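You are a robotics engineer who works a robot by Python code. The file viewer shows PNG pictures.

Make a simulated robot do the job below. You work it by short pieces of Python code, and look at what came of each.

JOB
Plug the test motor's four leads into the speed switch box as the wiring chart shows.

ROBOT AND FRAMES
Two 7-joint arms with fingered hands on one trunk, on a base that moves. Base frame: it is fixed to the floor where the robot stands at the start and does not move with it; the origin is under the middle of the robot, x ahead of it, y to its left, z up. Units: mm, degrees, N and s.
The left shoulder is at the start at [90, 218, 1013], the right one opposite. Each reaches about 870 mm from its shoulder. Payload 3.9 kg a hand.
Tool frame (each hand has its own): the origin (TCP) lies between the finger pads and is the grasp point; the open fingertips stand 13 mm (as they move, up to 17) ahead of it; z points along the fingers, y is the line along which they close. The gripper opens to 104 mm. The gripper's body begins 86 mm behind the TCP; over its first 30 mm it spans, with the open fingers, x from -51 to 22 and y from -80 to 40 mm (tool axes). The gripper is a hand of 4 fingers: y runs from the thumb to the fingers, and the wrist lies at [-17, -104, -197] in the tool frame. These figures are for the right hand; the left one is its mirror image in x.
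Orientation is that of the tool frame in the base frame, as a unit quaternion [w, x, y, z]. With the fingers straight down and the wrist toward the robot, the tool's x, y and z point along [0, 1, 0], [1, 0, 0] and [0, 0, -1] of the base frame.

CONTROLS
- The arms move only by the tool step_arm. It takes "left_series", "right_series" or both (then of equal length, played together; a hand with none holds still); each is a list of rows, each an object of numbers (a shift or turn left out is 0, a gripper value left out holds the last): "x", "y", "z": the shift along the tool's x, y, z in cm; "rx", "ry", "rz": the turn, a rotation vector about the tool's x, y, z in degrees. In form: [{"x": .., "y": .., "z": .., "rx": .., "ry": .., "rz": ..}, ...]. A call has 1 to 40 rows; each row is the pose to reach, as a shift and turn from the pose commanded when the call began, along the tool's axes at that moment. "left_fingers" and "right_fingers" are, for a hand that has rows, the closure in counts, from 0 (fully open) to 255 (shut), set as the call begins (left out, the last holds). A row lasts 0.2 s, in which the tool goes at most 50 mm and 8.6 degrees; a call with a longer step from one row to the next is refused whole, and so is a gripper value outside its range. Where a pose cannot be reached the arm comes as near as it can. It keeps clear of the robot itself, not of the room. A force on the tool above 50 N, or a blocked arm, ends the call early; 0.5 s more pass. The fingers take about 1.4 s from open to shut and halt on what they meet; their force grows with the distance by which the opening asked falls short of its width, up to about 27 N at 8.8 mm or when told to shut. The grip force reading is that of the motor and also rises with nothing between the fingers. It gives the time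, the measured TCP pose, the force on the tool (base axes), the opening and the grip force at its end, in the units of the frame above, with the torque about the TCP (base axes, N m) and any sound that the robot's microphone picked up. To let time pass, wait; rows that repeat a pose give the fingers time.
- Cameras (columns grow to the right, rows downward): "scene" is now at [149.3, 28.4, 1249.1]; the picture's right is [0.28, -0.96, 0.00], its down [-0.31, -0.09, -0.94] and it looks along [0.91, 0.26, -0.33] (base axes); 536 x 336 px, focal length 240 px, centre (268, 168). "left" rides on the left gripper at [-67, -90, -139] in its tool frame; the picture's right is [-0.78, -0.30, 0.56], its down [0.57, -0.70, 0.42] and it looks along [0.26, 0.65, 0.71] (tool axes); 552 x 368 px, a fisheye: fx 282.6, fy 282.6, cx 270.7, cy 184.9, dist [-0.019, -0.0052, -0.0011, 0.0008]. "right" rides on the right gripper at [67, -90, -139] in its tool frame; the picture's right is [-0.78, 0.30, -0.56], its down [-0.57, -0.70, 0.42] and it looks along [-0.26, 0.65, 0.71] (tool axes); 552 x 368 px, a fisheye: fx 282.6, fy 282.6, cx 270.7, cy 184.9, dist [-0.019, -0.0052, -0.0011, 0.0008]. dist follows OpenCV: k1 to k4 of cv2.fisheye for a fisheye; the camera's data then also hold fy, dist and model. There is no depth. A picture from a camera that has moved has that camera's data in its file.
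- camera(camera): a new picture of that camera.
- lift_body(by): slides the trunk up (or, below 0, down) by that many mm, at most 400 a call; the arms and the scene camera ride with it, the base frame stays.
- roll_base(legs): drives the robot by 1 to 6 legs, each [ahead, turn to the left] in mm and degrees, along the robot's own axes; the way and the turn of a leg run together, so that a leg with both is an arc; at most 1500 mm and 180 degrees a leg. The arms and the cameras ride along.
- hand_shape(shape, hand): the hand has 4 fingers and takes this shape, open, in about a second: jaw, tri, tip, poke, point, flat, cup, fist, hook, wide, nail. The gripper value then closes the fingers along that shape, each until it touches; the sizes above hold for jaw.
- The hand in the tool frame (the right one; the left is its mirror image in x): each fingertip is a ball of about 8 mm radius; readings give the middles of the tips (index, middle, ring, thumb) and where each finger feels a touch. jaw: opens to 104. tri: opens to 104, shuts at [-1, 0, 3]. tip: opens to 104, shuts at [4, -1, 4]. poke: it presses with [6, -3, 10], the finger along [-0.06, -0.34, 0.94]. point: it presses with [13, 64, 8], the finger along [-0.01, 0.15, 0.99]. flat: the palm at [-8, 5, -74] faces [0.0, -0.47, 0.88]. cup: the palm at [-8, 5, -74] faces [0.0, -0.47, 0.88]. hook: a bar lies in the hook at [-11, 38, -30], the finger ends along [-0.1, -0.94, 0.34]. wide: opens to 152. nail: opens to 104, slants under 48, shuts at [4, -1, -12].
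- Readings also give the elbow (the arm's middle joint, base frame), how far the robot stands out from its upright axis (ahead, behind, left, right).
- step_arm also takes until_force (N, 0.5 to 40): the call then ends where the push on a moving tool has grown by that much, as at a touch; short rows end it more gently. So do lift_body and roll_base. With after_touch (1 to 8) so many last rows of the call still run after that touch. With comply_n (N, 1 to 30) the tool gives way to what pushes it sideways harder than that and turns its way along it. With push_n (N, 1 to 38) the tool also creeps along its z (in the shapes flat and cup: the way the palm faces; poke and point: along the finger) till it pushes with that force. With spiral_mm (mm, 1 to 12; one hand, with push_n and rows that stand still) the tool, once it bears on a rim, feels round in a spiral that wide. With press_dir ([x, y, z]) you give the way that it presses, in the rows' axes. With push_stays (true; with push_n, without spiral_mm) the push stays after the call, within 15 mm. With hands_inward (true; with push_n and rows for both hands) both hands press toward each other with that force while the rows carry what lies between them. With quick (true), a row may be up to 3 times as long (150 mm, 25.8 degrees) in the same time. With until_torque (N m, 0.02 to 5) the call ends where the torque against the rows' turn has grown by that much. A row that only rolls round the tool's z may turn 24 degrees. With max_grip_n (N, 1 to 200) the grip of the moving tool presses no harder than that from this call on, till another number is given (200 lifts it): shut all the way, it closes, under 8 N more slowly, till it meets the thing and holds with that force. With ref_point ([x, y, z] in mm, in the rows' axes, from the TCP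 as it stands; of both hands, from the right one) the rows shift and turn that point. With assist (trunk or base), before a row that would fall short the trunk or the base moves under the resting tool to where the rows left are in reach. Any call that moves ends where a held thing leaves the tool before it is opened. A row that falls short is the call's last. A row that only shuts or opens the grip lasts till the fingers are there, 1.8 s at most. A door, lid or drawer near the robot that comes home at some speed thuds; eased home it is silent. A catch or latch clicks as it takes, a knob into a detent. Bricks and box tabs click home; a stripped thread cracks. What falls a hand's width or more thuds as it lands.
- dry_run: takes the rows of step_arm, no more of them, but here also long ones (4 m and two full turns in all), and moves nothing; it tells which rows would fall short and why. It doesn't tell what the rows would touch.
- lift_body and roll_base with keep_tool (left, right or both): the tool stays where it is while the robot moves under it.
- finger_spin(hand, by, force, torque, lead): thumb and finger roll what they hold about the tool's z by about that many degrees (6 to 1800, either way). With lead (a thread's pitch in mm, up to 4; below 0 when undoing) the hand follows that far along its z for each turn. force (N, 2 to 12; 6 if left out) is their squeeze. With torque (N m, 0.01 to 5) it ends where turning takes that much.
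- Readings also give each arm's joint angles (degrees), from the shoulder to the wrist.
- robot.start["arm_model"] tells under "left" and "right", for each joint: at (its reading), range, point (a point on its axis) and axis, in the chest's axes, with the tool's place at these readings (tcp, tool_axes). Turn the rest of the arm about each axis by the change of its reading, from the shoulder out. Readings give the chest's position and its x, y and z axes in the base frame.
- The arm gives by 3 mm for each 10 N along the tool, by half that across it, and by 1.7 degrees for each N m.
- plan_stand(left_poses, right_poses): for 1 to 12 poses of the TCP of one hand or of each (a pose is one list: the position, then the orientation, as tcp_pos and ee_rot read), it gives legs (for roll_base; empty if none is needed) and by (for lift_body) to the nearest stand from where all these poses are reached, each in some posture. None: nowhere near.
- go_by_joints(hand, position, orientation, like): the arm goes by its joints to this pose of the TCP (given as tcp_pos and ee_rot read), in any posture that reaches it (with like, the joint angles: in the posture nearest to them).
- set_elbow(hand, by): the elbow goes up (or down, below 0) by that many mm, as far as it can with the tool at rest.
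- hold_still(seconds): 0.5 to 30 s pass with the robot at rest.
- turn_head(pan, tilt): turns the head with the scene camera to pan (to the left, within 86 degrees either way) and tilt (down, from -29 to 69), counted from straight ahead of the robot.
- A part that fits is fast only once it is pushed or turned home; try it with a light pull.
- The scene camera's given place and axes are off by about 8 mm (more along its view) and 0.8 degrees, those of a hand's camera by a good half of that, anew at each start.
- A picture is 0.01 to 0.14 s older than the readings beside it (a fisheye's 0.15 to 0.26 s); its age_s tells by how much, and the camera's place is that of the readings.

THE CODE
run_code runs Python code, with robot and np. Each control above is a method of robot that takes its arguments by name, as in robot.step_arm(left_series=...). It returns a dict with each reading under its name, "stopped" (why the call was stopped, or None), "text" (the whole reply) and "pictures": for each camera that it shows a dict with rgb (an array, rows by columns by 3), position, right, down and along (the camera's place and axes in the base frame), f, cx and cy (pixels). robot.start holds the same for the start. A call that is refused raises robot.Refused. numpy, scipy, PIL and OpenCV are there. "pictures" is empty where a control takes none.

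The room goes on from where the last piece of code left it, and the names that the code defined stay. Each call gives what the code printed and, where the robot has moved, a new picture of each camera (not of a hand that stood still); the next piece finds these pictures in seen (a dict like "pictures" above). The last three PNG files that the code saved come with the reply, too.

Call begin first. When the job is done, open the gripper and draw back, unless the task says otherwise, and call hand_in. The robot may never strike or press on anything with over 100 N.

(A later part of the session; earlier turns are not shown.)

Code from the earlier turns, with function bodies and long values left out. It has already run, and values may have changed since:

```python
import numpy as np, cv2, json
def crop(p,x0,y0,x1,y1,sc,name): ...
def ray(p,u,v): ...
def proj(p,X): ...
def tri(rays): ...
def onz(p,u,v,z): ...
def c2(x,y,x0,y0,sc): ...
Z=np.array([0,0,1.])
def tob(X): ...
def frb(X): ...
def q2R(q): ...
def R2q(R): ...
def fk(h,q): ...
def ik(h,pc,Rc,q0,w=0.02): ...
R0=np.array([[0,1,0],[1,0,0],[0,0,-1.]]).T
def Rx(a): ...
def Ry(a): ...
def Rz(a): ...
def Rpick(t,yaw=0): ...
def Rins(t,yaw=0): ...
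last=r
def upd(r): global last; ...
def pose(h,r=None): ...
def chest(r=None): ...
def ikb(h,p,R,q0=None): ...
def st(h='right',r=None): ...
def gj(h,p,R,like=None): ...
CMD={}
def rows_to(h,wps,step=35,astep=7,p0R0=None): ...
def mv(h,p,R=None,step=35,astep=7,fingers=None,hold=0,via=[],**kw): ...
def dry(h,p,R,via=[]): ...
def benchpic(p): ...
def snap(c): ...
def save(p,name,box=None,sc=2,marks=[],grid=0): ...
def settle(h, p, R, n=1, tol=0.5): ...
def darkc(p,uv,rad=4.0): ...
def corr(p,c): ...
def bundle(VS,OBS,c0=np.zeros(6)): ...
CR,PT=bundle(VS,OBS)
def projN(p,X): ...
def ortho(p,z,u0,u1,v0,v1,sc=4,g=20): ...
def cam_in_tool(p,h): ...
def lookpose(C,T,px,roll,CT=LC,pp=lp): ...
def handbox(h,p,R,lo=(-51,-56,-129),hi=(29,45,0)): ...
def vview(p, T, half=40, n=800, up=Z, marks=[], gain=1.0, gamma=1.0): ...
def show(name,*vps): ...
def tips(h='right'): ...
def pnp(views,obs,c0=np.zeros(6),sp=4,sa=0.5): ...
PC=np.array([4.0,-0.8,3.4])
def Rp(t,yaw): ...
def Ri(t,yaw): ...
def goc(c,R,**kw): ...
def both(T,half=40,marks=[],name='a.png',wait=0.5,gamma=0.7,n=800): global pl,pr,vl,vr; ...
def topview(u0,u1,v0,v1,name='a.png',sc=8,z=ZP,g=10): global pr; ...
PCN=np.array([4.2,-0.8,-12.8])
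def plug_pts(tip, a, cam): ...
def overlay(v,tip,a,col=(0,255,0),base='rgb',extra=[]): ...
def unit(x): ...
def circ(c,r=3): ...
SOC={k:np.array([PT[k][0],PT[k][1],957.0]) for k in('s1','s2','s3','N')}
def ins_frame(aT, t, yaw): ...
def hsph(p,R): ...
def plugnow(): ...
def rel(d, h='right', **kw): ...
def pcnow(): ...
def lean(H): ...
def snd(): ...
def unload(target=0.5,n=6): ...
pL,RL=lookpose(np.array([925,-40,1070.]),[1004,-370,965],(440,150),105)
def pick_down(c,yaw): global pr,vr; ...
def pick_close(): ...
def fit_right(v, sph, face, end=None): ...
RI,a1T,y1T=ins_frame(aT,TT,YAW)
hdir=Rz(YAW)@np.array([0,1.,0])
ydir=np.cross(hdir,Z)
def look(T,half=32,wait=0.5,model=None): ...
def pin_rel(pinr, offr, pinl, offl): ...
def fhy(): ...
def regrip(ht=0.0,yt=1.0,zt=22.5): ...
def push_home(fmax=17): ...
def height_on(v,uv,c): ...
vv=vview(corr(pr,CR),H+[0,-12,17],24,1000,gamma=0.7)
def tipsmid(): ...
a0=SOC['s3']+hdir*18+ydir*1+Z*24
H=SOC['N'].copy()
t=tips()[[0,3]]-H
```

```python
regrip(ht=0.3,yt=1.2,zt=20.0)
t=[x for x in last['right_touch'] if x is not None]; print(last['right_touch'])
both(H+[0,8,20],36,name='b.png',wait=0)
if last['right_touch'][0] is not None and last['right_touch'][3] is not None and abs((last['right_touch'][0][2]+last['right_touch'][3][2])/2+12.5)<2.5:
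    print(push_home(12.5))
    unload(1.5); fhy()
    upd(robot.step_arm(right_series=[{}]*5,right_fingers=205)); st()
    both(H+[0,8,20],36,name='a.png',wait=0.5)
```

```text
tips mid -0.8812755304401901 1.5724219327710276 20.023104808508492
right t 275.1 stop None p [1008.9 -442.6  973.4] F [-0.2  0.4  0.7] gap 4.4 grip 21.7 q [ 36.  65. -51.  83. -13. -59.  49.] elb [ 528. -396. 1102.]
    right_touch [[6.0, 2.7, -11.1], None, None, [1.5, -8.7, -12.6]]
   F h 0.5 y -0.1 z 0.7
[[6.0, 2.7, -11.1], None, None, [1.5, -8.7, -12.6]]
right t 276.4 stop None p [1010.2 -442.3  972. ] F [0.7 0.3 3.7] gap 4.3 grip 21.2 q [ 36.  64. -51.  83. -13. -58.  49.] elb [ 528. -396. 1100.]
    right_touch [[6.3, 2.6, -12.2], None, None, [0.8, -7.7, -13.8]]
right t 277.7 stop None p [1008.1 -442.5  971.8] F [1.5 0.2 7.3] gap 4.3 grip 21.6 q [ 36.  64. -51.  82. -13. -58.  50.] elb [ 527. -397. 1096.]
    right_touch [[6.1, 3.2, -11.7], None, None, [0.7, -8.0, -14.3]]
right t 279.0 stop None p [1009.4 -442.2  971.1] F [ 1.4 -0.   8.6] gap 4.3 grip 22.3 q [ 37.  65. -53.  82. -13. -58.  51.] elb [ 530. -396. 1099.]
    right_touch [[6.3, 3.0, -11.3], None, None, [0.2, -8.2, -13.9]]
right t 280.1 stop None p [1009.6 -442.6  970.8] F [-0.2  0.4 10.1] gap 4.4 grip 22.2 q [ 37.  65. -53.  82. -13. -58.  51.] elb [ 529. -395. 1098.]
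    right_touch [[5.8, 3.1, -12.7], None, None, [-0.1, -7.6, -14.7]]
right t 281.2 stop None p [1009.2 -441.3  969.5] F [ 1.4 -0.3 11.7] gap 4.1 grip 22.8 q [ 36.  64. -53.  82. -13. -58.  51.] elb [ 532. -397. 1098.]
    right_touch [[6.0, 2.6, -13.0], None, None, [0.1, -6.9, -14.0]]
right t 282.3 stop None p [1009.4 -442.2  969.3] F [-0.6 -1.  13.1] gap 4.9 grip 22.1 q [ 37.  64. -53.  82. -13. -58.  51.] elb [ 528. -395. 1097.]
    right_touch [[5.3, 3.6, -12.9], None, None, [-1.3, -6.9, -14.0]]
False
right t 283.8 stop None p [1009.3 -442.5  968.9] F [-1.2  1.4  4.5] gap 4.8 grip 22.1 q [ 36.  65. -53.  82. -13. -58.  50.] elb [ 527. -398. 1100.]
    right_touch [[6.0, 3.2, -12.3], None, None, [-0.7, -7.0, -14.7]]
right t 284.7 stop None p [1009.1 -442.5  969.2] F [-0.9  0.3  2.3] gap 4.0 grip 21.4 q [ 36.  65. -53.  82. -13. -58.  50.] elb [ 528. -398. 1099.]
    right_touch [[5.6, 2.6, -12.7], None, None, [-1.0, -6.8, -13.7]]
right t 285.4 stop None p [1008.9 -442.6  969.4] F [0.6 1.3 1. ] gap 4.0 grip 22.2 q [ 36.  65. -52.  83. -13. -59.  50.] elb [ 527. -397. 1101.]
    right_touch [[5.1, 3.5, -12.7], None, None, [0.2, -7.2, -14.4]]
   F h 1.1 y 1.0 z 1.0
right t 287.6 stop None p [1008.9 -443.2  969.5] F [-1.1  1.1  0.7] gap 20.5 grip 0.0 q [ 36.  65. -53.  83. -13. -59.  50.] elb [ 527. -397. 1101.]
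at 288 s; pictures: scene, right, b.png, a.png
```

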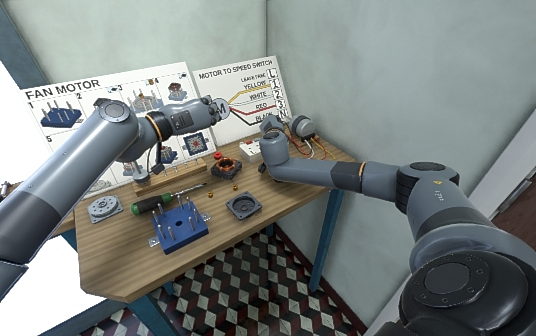

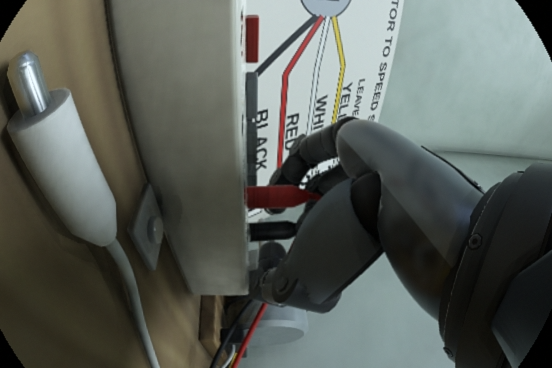

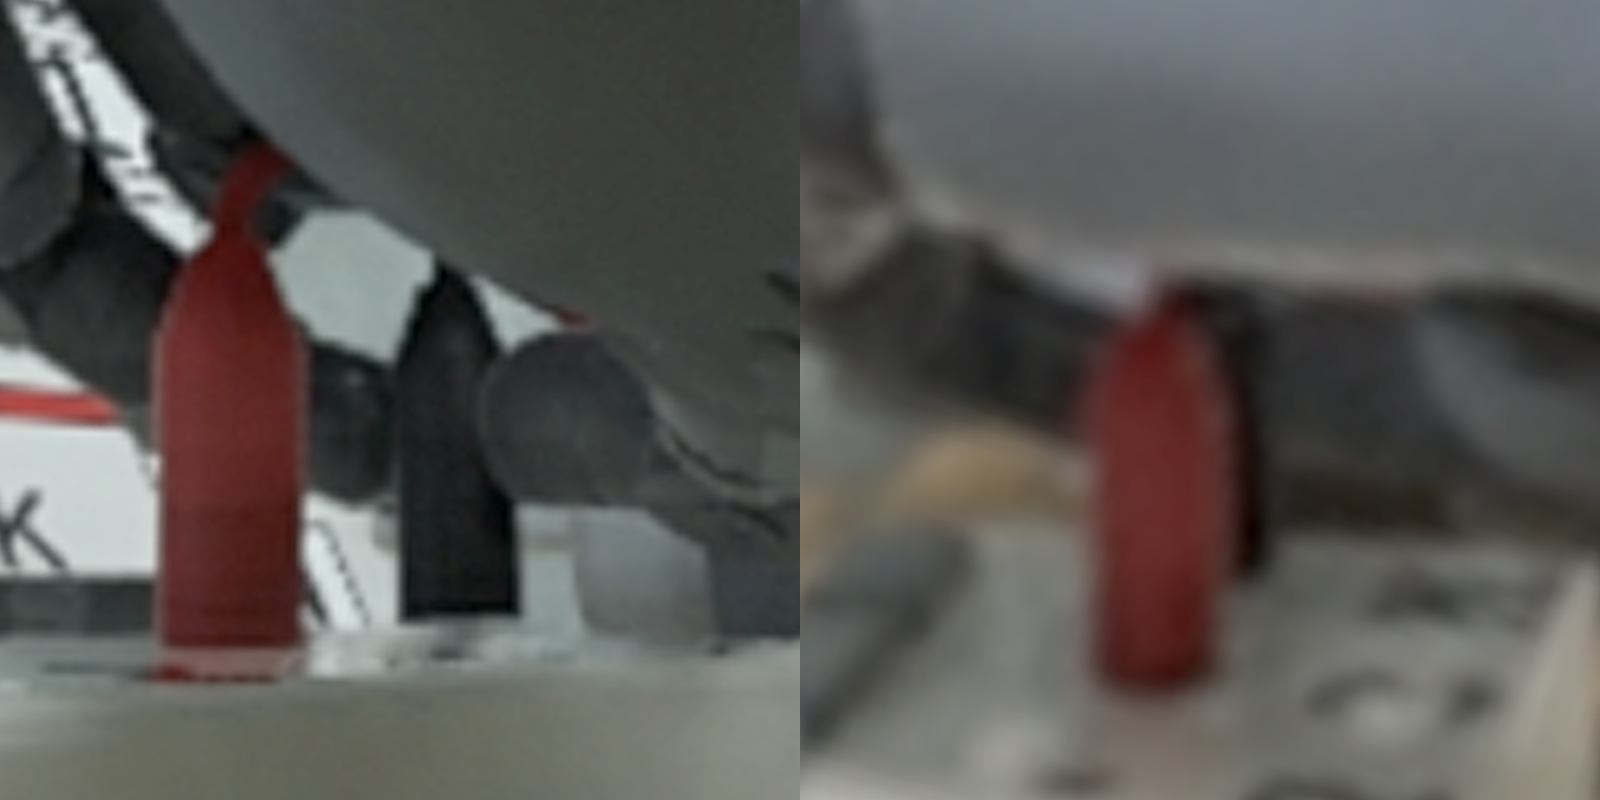

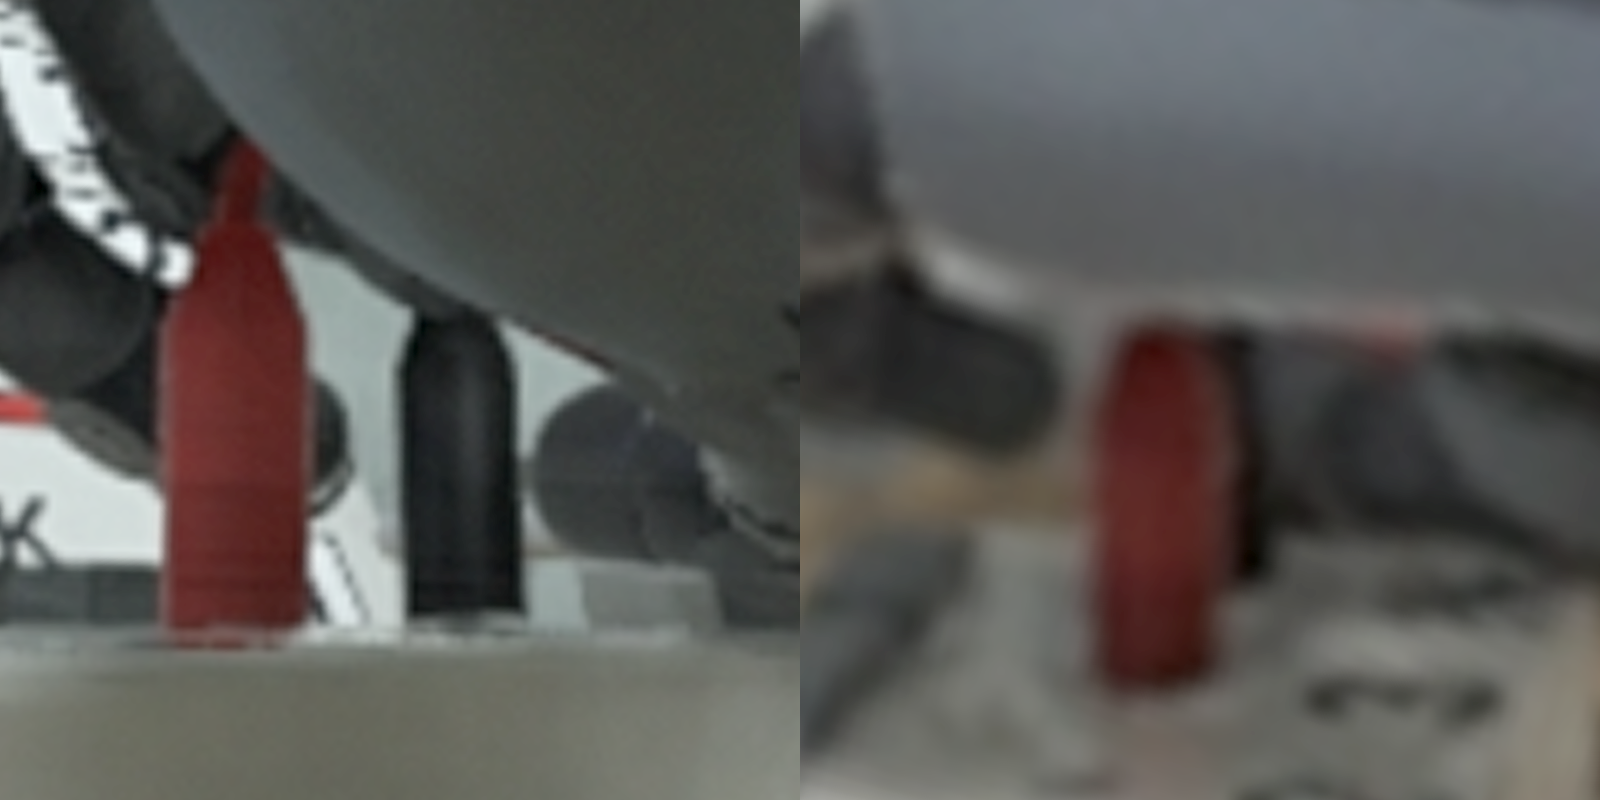

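```python
def gapview(T,half=16):
    p_=snap('right'); return vview(corr(p_,CR),T,half,640,gamma=0.8)
regrip(ht=0.5,yt=1.2,zt=21.5)
upd(robot.step_arm(right_series=[{}]*3,right_fingers=255,max_grip_n=27)); st()
gv=[gapview(H+[0,4,5])]
for i in range(10):
    f=tob(last['right_mean force'])
    if f[2]>19.5: break
    rel([np.clip(f[0]*0.4,-.8,.8),np.clip(f[1]*0.4,-.8,.8),-4 if f[2]<12 else -2.5],step=1.3,hold=2); st(); snd()
    if tipsmid()[2]-957<12: break
gv.append(gapview(H+[0,4,5]))
unload(1.5); fhy()
upd(robot.step_arm(right_series=[{}]*5,right_fingers=205)); st()
gv.append(gapview(H+[0,4,5])); show('a.png',*gv)
```

```text
tips mid 0.39003174837214266 1.987136647371661 21.33611562988358
right t 292.8 stop None p [1008.3 -442.3  975.7] F [-0.2  0.7 -0. ] gap 3.4 grip 22.3 q [ 36.  66. -52.  84. -12. -59.  49.] elb [ 525. -400. 1100.]
    right_touch [[5.4, 1.4, -12.2], None, None, [0.9, -8.2, -12.1]]
   F h 0.7 y 0.0 z -0.0
right t 293.5 stop None p [1007.4 -442.2  976.1] F [ 1.   1.7 -0.3] gap 3.3 grip 27.1 q [ 36.  65. -52.  84. -12. -59.  50.] elb [ 525. -400. 1100.]
    right_touch [[5.5, 3.3, -12.2], None, None, [1.3, -7.8, -11.8]]
right t 294.8 stop None p [1009.1 -441.3  975.4] F [1.7 0.9 3.1] gap 3.0 grip 26.8 q [ 36.  65. -52.  83. -12. -59.  50.] elb [ 528. -401. 1098.]
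    right_touch [[6.4, 2.9, -11.7], None, None, [0.2, -6.8, -12.5]]
right t 296.1 stop None p [1009.2 -441.8  974.1] F [1.3 0.7 6.6] gap 3.0 grip 27.2 q [ 36.  65. -52.  83. -13. -59.  50.] elb [ 527. -399. 1096.]
    right_touch [[6.4, 2.7, -11.8], None, None, [-0.3, -8.1, -11.9]]
right t 297.4 stop None p [1007.9 -440.5  973.5] F [ 1.5  0.4 10.4] gap 2.9 grip 27.0 q [ 36.  64. -52.  82. -13. -59.  50.] elb [ 528. -398. 1098.]
    right_touch [[5.8, 3.3, -10.9], None, None, [-0.6, -6.7, -13.0]]
right t 298.7 stop None p [1008.4 -439.9  972.3] F [ 0.2  0.1 14.3] gap 3.0 grip 27.2 q [ 36.  64. -52.  82. -14. -59.  51.] elb [ 533. -395. 1097.]
    right_touch [[5.0, 3.2, -10.7], None, None, [-1.9, -6.2, -12.9]]
right t 299.6 stop None p [1008.9 -440.6  970.6] F [-0.3 -0.4 17.1] gap 3.0 grip 27.4 q [ 36.  64. -52.  82. -14. -58.  51.] elb [ 530. -393. 1099.]
    right_touch [[5.2, 2.6, -11.5], None, None, [-3.3, -5.8, -12.6]]
right t 300.5 stop None p [1007.6 -439.9  968.7] F [ 0.2  0.  19.5] gap 2.9 grip 26.7 q [ 36.  64. -52.  82. -14. -58.  51.] elb [ 530. -396. 1094.]
    right_touch [[4.8, 3.1, -10.1], None, None, [-3.0, -5.0, -13.7]]
right t 302.0 stop None p [1008.9 -439.3  970.2] F [-1.   0.6  8.7] gap 2.6 grip 27.0 q [ 36.  64. -52.  82. -13. -59.  50.] elb [ 530. -396. 1094.]
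    right_touch [[5.0, 3.2, -11.2], None, None, [-3.4, -6.0, -13.5]]
right t 303.1 stop None p [1010.  -439.5  970.4] F [-0.5  0.8  3.1] gap 2.1 grip 26.9 q [ 36.  64. -52.  83. -13. -59.  50.] elb [ 530. -396. 1095.]
    right_touch [[5.4, 2.9, -11.0], None, None, [-2.2, -5.5, -13.0]]
right t 303.8 stop None p [1010.  -439.5  970.5] F [-0.2  0.2  1.9] gap 2.1 grip 26.9 q [ 36.  64. -52.  83. -13. -59.  50.] elb [ 527. -395. 1097.]
    right_touch [[4.9, 3.1, -11.2], None, None, [-2.0, -5.8, -13.2]]
   F h 0.3 y -0.1 z 1.9
right t 305.7 stop None p [1008.8 -439.7  969.9] F [-0.5  0.2  0.9] gap 21.2 grip 0.1 q [ 36.  64. -52.  83. -13. -59.  50.] elb [ 527. -395. 1097.]
at 306 s; pictures: scene, a.png
```

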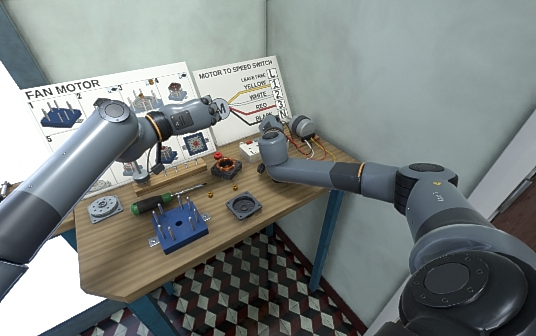

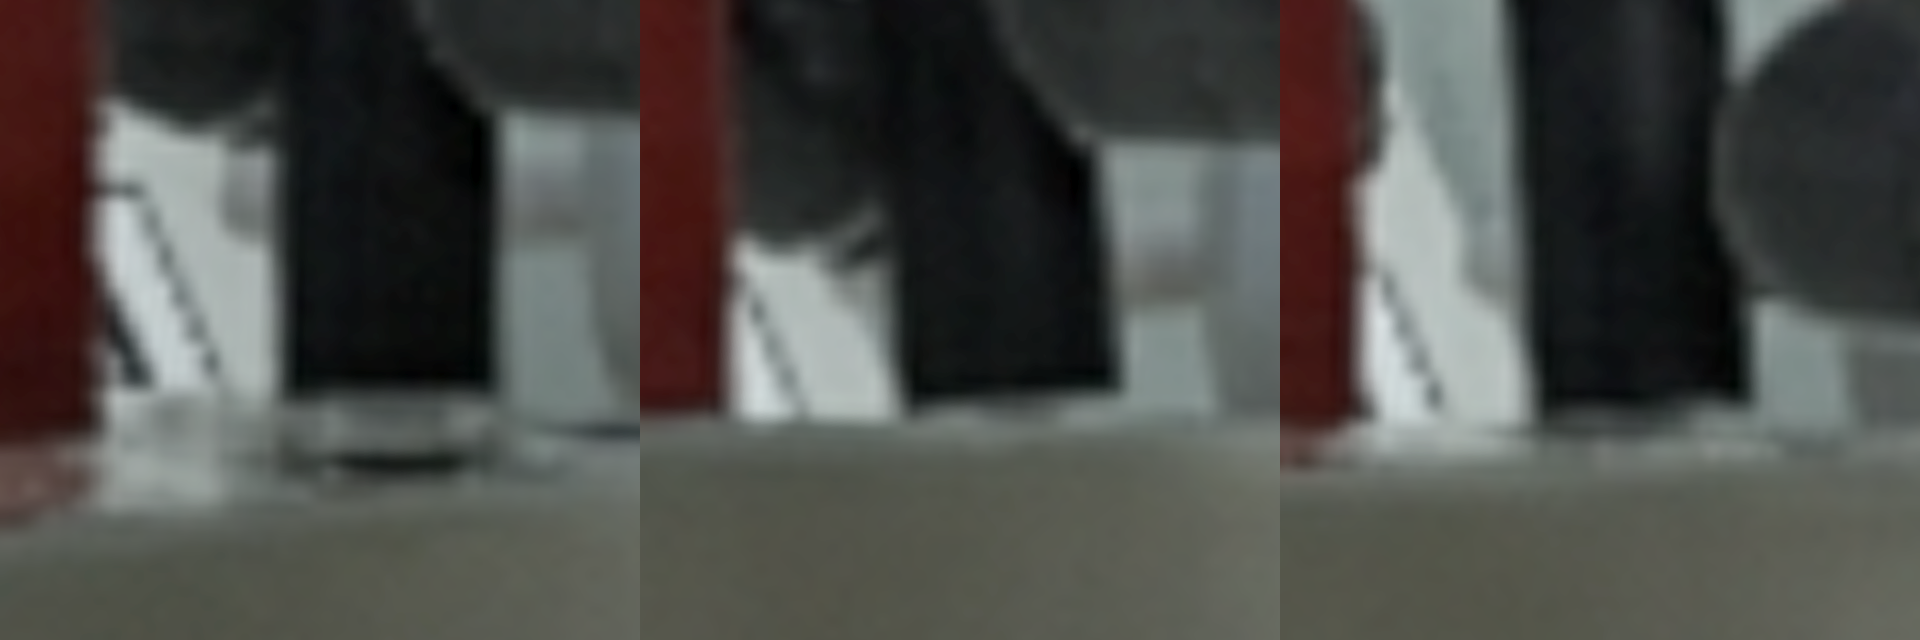

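```python
t=tipsmid()
rel([SOC['N']+ydir*1+Z*23-t,SOC['s3']+ydir*1+Z*23-t,SOC['s3']+hdir*16+ydir*1+Z*26-t],step=4,hold=1,until_force=4); st()
rel([hdir*15+[0,0,22],hdir*30+[0,0,45]],step=10,hold=1); st()
both(SOC['s3']+[0,-12,25],70,name='b.png',wait=0.5)
pL2=pL+[-15,60,10]; print(ikb('left',pL2,RL))
CMD.pop('left',None); mv('left',pL2,RL,hold=1); st('left')
R=Rz(-8)@R0; p=np.array([905,-350,1010.])
CMD.pop('right',None); print(dry('right',p,R,via=[([920,-350,1040],RI)]))
```

```text
right t 309.3 stop None p [1003.4 -396.9  980.7] F [-0.1  0.2 -0.9] gap 21.2 grip 0.1 q [ 38.  63. -53.  88. -12. -66.  48.] elb [ 535. -393. 1097.]
right t 311.2 stop None p [ 994.1 -367.9 1026.7] F [ 0.1 -0.5 -0.9] gap 21.2 grip 0.2 q [ 39.  64. -50.  96.  -8. -72.  42.] elb [ 538. -391. 1108.]
(array([  55.9,   14.1,  -29.5,   83.7,   96. ,  -39.3, -113.5]), np.float64(0.017119229369223637), np.float64(37.149229953996226), array([ 648.8,  293. , 1057. ]))
left t 312.9 stop None p [ 971.7 -136.1 1144.2] F [-0.6  0.5 -0.1] gap 0.0 grip 0.1 q [  67.   27.  -47.   82.  124.  -27. -124.] elb [ 672.  335. 1119.]
every row is in reach
right fingertips at the last pose, as now bent (base frame): [[935.0, 314.0, 1020.0], [928.0, 286.0, 1054.0], [934.0, 268.0, 1062.0], [908.0, 288.0, 1021.0]]
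at 313 s; pictures: scene, right, left, b.png
```

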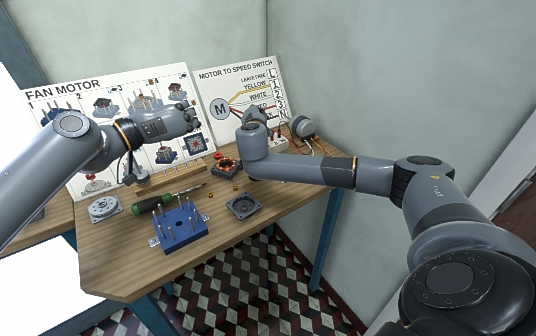

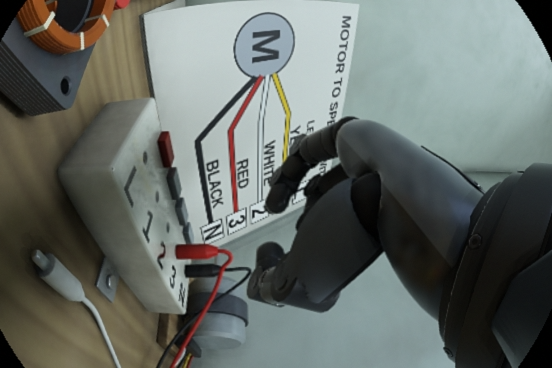

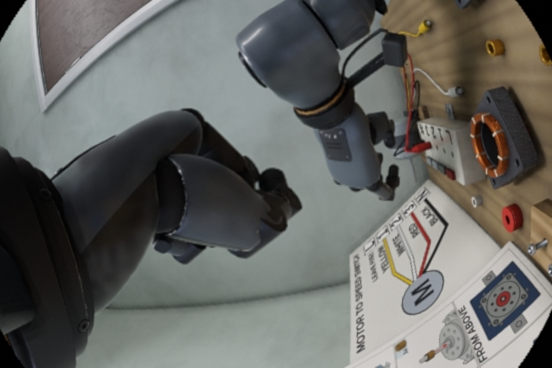

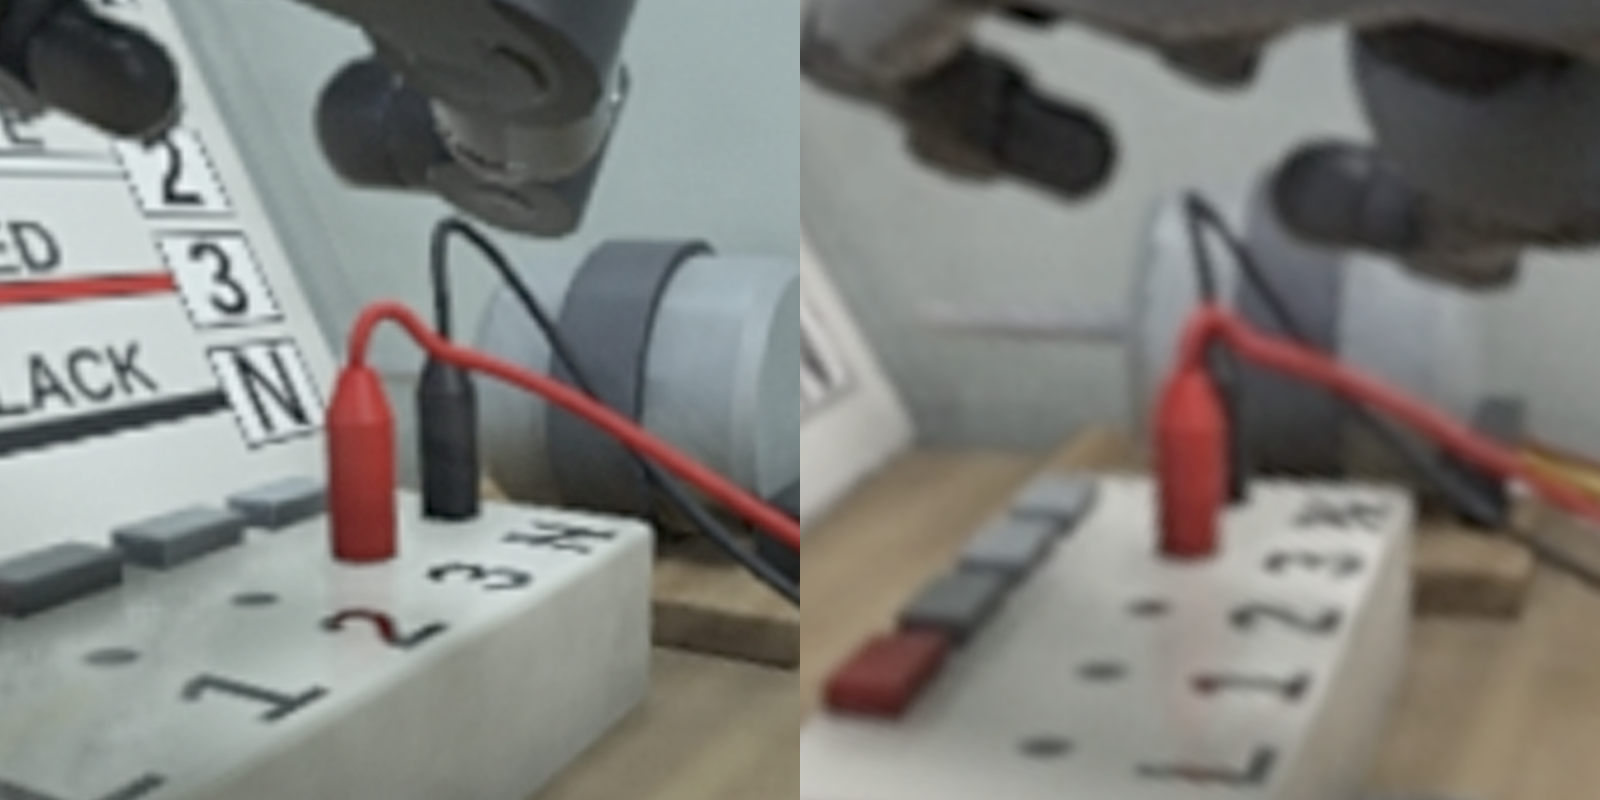

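```python
mv('right',[920,-350,1040],RI)
R=Rz(-12)@R0; p=np.array([900,-355,1015.])
mv('right',p,R,hold=2); st()
upd(robot.hand_shape(shape='tip',hand='right')); upd(robot.step_arm(right_series=[{}]*4,right_fingers=205)); st()
topview(820,1000,-440,-260,sc=5)
```

```text
right t 316.6 stop None p [ 900.5 -355.6 1013.4] F [-0.6  0.1  0.2] gap 21.2 grip 0.2 q [ 20.  80. -16. 110.  58. -69.  44.] elb [ 459. -439. 1151.]
right t 319.7 stop None p [ 900.6 -355.6 1013.5] F [0.2 0.1 0. ] gap 18.5 grip 0.0 q [ 20.  80. -16. 110.  58. -69.  44.] elb [ 459. -439. 1151.]
at 320 s; pictures: scene, right, a.png
```

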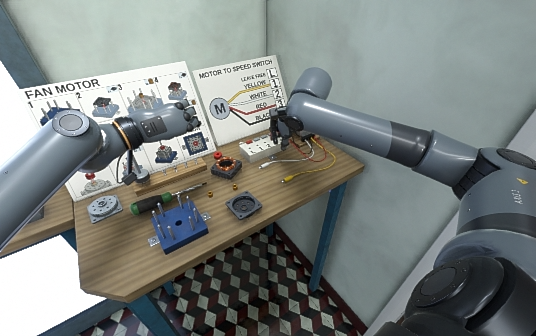

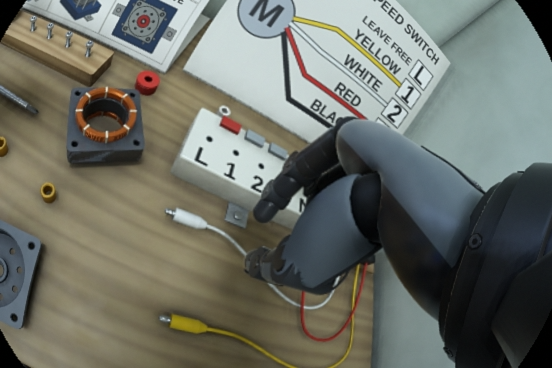

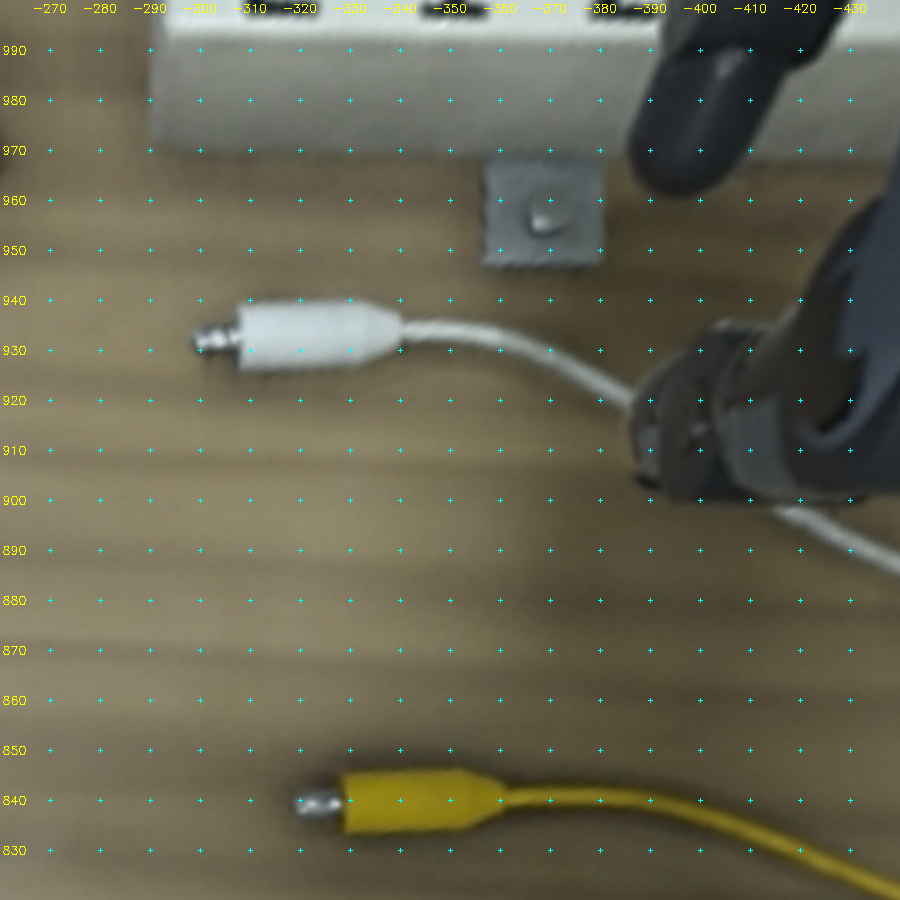

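```python
R=Rz(-12)@R0; c=np.array([932,-323,975.]); p=c-R@PC
mv('right',p,R,hold=2); settle('right',p,R,2); st()
r=rel([0,0,-37],step=4,hold=1,until_force=3); st(); print(tips()[[0,3]])
if not r['stopped']:
    t=tipsmid(); rel([932-t[0],-323-t[1],-1],step=2,hold=1)
    rel([0,0,-11],step=1.0,hold=0,until_force=2.5); st(); print(tips()[[0,3]])
both([932,-322,940],45,name='a.png',wait=0.5,marks=list(tips()[[0,3]]))
```

```text
right t 322.6 stop None p [ 931.3 -326.3  978. ] F [ 0.4  1.  -0.2] gap 18.3 grip 0.0 q [ 28.  71. -26. 106.  50. -70.  46.] elb [ 492. -423. 1120.]
right t 324.9 stop None p [ 931.9 -327.2  941.7] F [ 0.1  0.3 -0.1] gap 18.3 grip 0.0 q [ 26.  69. -27. 104.  47. -66.  47.] elb [ 489. -422. 1104.]
[[ 950.4 -322.8  937. ]
 [ 913.6 -322.7  938.6]]
STOPPED stopped in row 9 (right hand): the force on the tool changed by as much as was asked; the commanded pose now lies on the row's line, as far along as the tool got
right t 327.8 stop stopped in row 9 (right hand): the force on the tool changed by as much as was asked; the commanded pose now lies on the row's line, as far along as the tool got p [ 931.3 -327.4  933.2] F [-2.2  0.9  0.4] gap 20.6 grip 0.1 q [ 25.  69. -28. 104.  46. -65.  47.] elb [ 487. -418. 1103.]
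    right_touch [[12.0, 38.8, -22.4], None, None, None]
[[ 949.8 -323.1  928.6]
 [ 913.  -323.   929.9]]
at 328 s; pictures: scene, right, a.png
```

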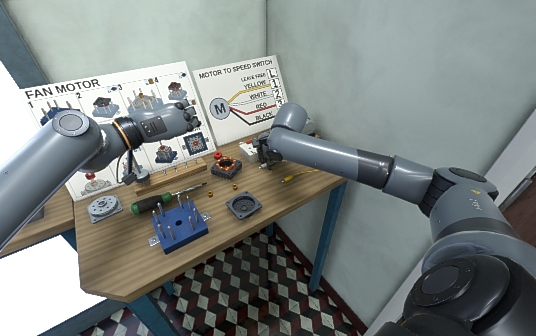

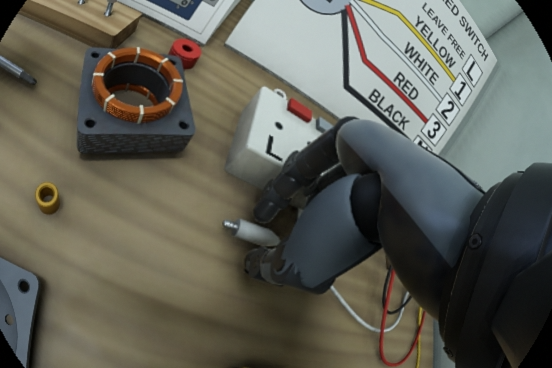

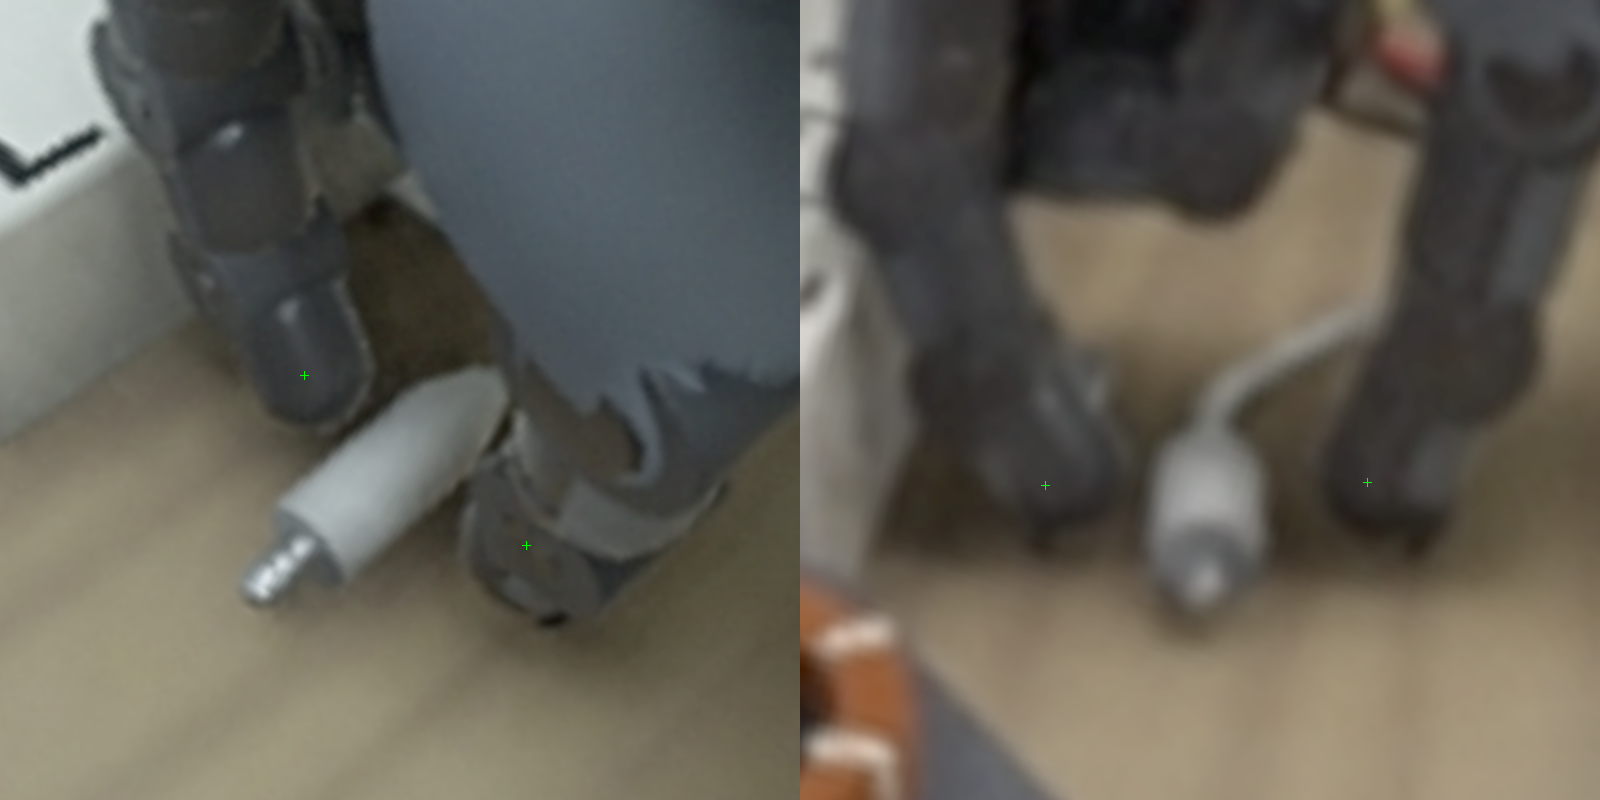

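```python
rel([-1.5,0,0],step=1,hold=0)
upd(robot.step_arm(right_series=[{}]*8,right_fingers=255,max_grip_n=3)); st()
r=rel([-31,-3,0.3],step=3,hold=1,until_force=5); st()
upd(robot.step_arm(right_series=[{}]*4,right_fingers=200)); st()
rel([0,0,30],step=8,hold=0)
R=Rz(-10)@R0; p=np.array([890,-360,1000.])
mv('right',p,R,hold=2); st()
upd(robot.hand_shape(shape='nail',hand='right')); upd(robot.step_arm(right_series=[{}]*4,right_fingers=203)); st()
topview(825,975,-400,-270,sc=7)
```

```text
right t 331.3 stop None p [ 931.4 -327.6  933.1] F [0.  0.1 0.6] gap 6.2 grip 3.1 q [ 25.  69. -28. 104.  46. -65.  47.] elb [ 488. -416. 1098.]
    right_touch [[6.8, 6.4, 6.6], None, None, [2.0, -4.6, 5.5]]
right t 333.9 stop None p [ 898.1 -331.7  932.4] F [1.1 0.4 3. ] gap 6.6 grip 3.0 q [ 17.  73. -23. 111.  46. -64.  50.] elb [ 456. -432. 1112.]
    right_touch [[8.5, 8.5, 8.7], None, None, [1.9, -4.7, 4.7]]
right t 336.0 stop None p [ 898.2 -331.9  932. ] F [0.  0.2 2. ] gap 23.3 grip 0.0 q [ 17.  73. -23. 111.  46. -64.  50.] elb [ 459. -431. 1109.]
    right_touch [[12.8, 18.0, 13.6], None, None, None]
right t 338.6 stop None p [ 891.7 -359.9  999.9] F [ 0.1 -0.1  0.5] gap 21.8 grip 0.0 q [ 16.  81. -14. 112.  59. -66.  42.] elb [ 443. -442. 1152.]
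right t 342.1 stop None p [ 891.4 -359.7  999.9] F [0.  0.  0.1] gap 21.9 grip 0.0 q [ 16.  81. -14. 112.  59. -66.  42.] elb [ 443. -442. 1148.]
at 343 s; pictures: scene, right, a.png
```

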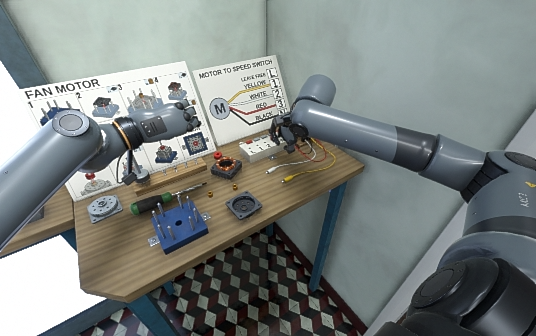

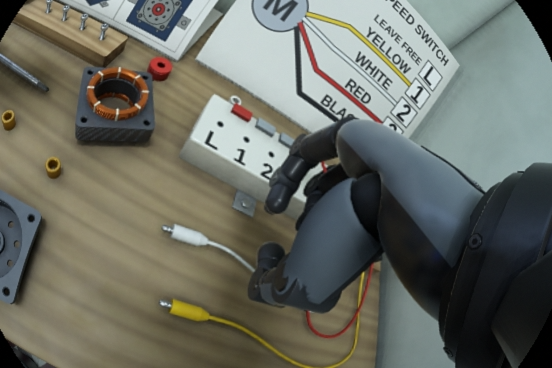

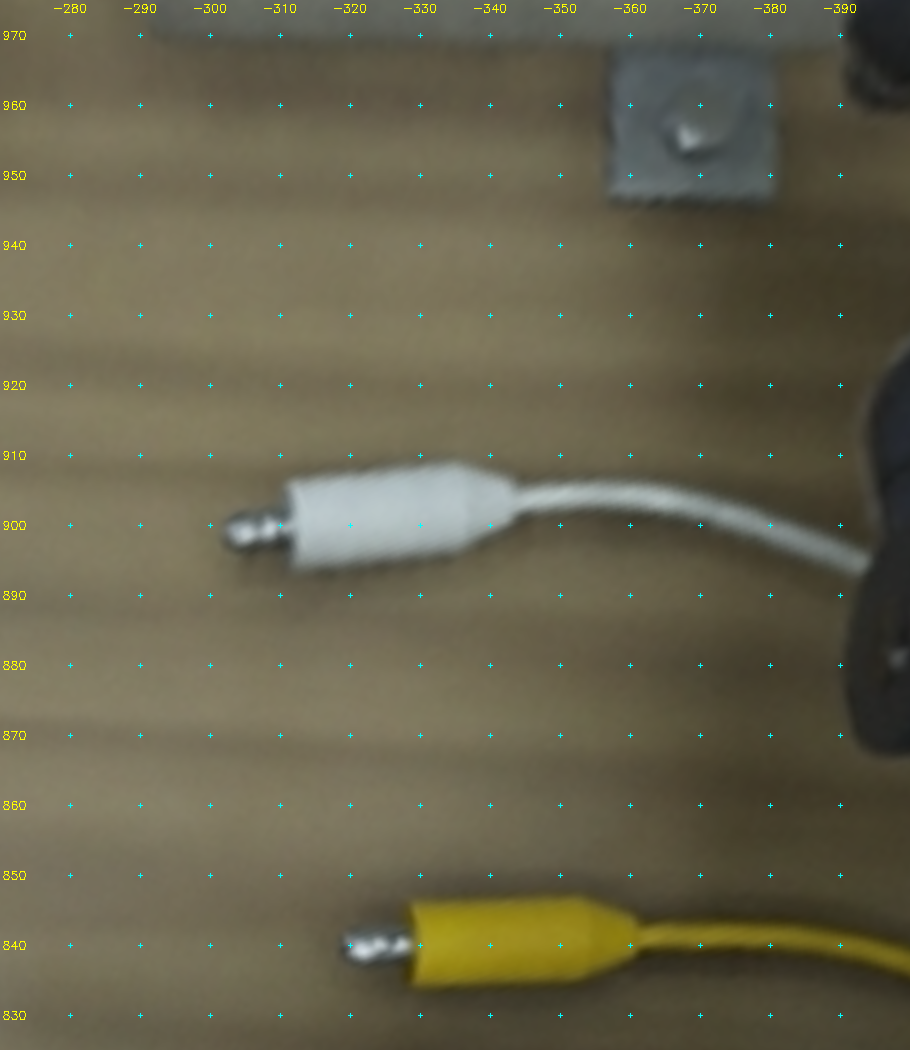

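```python
CMD.pop('right',None)
pick_down([901.7,-327.4],-4)
```

```text
right t 344.8 stop None p [ 901.3 -332.2  930.4] F [-0.1  0.1  0.9] gap 21.9 grip 0.1 q [ 17.  74. -22. 109.  52. -60.  39.] elb [ 454. -429. 1111.]
right t 346.1 stop None p [ 902.5 -331.3  921.2] F [ 0.7  0.5 -0.2] gap 21.9 grip 0.1 q [ 16.  73. -23. 109.  50. -59.  39.] elb [ 455. -430. 1109.]
STOPPED stopped in row 9 (right hand): the force on the tool changed by as much as was asked; the commanded pose now lies on the row's line, as far along as the tool got
right t 348.5 stop stopped in row 9 (right hand): the force on the tool changed by as much as was asked; the commanded pose now lies on the row's line, as far along as the tool got p [ 902.6 -330.4  916. ] F [-0.6 -0.6  2.5] gap 21.8 grip 0.0 q [ 16.  72. -23. 108.  49. -59.  39.] elb [ 456. -431. 1103.]
    right_touch [None, None, None, [6.3, -14.1, -3.6]]
[[ 920.3 -322.8  928.6]
 [ 883.7 -328.8  928.9]]
at 349 s; pictures: scene, right, a.png
```

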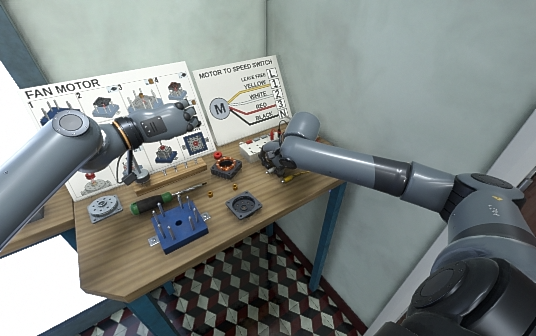

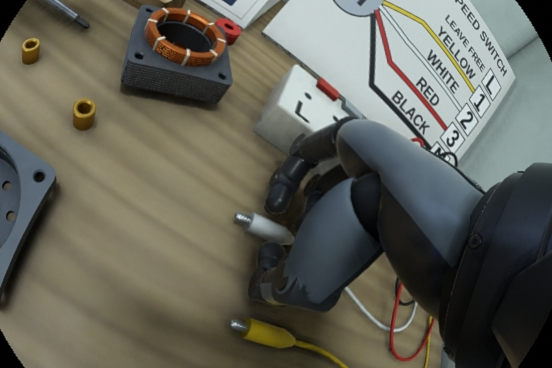

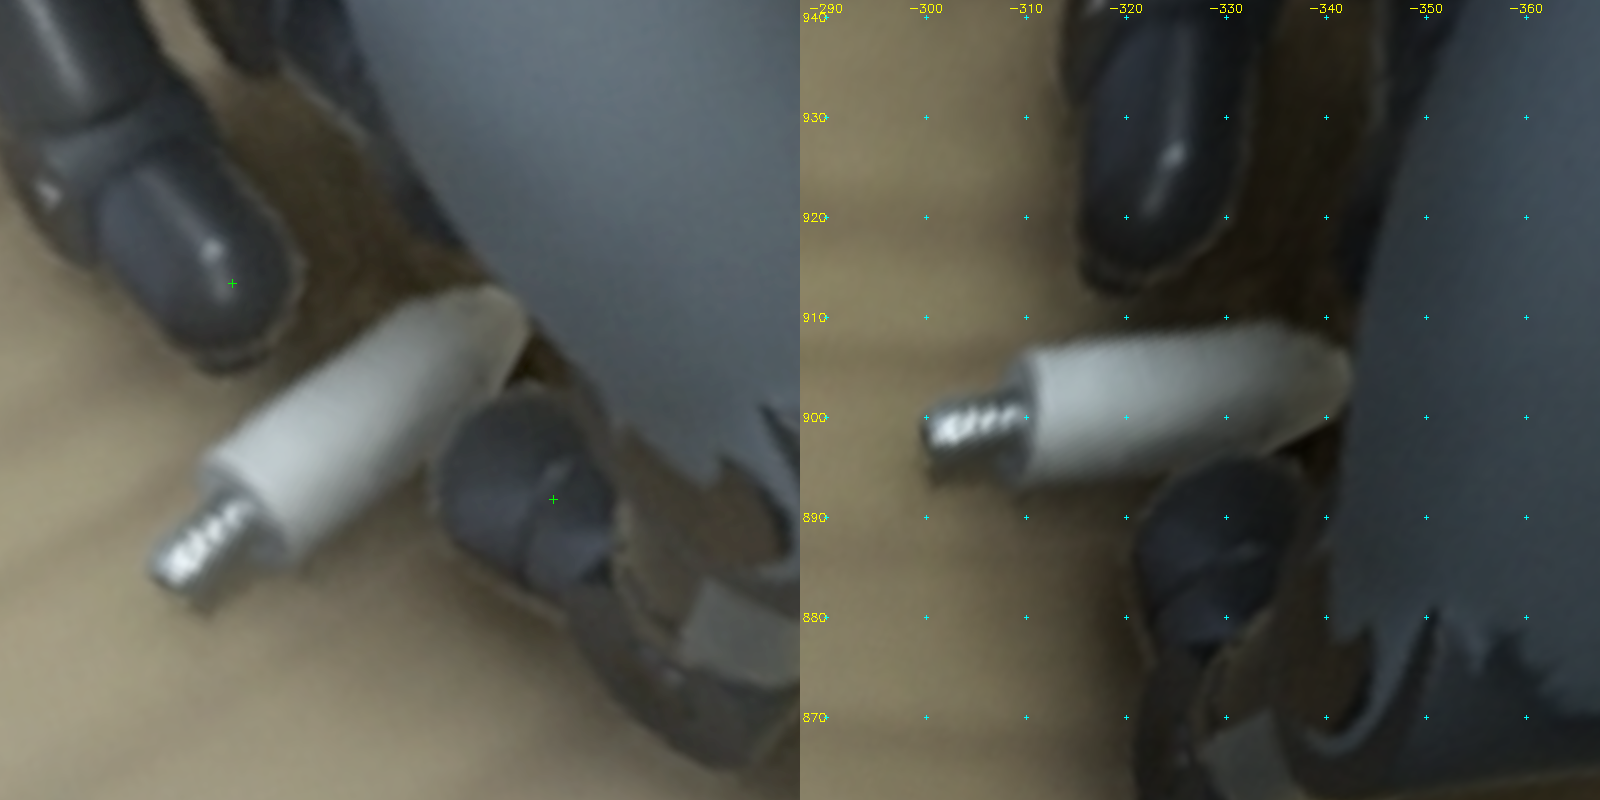

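```python
ok=pick_close(); print(ok)
if ok:
    R=Rz(0)@Rx(-15)@R0; c=np.array([890,-345,1005.]); p=c-R@PCN
    p0,R0_=pose('right')
    mv('right',p,R,via=[(p0+[-5,-10,35],R0_)],step=14,astep=4,hold=1); st(); print(last['right_fingertips'])
    both(c,35,name='a.png'); st()
    show('a.png',overlay(vr,*plugnow()),overlay(vl,*plugnow()))
```

```text
right t 351.9 stop None p [ 902.4 -330.7  915.7] F [ 0.3 -0.3  3.1] gap 6.4 grip 5.0 q [ 16.  72. -23. 108.  49. -58.  39.] elb [ 457. -428. 1104.]
    right_touch [[7.2, 4.1, -9.3], None, None, [2.3, -7.5, -10.5]]
right t 353.2 stop None p [ 901.8 -333.4  932.2] F [ 0.5 -0.2  0.2] gap 5.8 grip 5.0 q [ 17.  73. -22. 109.  51. -60.  39.] elb [ 455. -432. 1112.]
    right_touch [[5.5, 2.8, -10.7], None, None, [2.3, -7.9, -11.7]]
right t 354.1 stop None p [ 902.  -333.4  931.8] F [ 0.1  0.4 -0.2] gap 4.5 grip 10.3 q [ 17.  73. -22. 109.  51. -60.  39.] elb [ 455. -432. 1112.]
    right_touch [[5.7, 3.0, -10.9], None, None, [2.2, -7.1, -10.9]]
True
right t 356.2 stop None p [ 891.3 -352.7  994.1] F [ 0.6 -0.1 -0.2] gap 4.4 grip 11.0 q [ 21.  80. -22. 114.  49. -69.  35.] elb [ 461. -436. 1147.]
    right_touch [[5.6, 2.4, -11.2], None, None, [2.6, -8.0, -11.7]]
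[[8.0, 6.8, -12.2], [-10.8, -1.6, -57.5], [-30.0, -3.9, -64.3], [-0.7, -12.7, -13.3]]
right t 356.7 stop None p [ 891.5 -352.9  993.8] F [ 0.2 -0.1 -0.7] gap 4.5 grip 11.4 q [ 21.  80. -22. 114.  49. -69.  35.] elb [ 461. -436. 1147.]
    right_touch [[6.2, 3.2, -11.4], None, None, [1.9, -8.3, -11.8]]
at 357 s; pictures: scene, right, a.png
```

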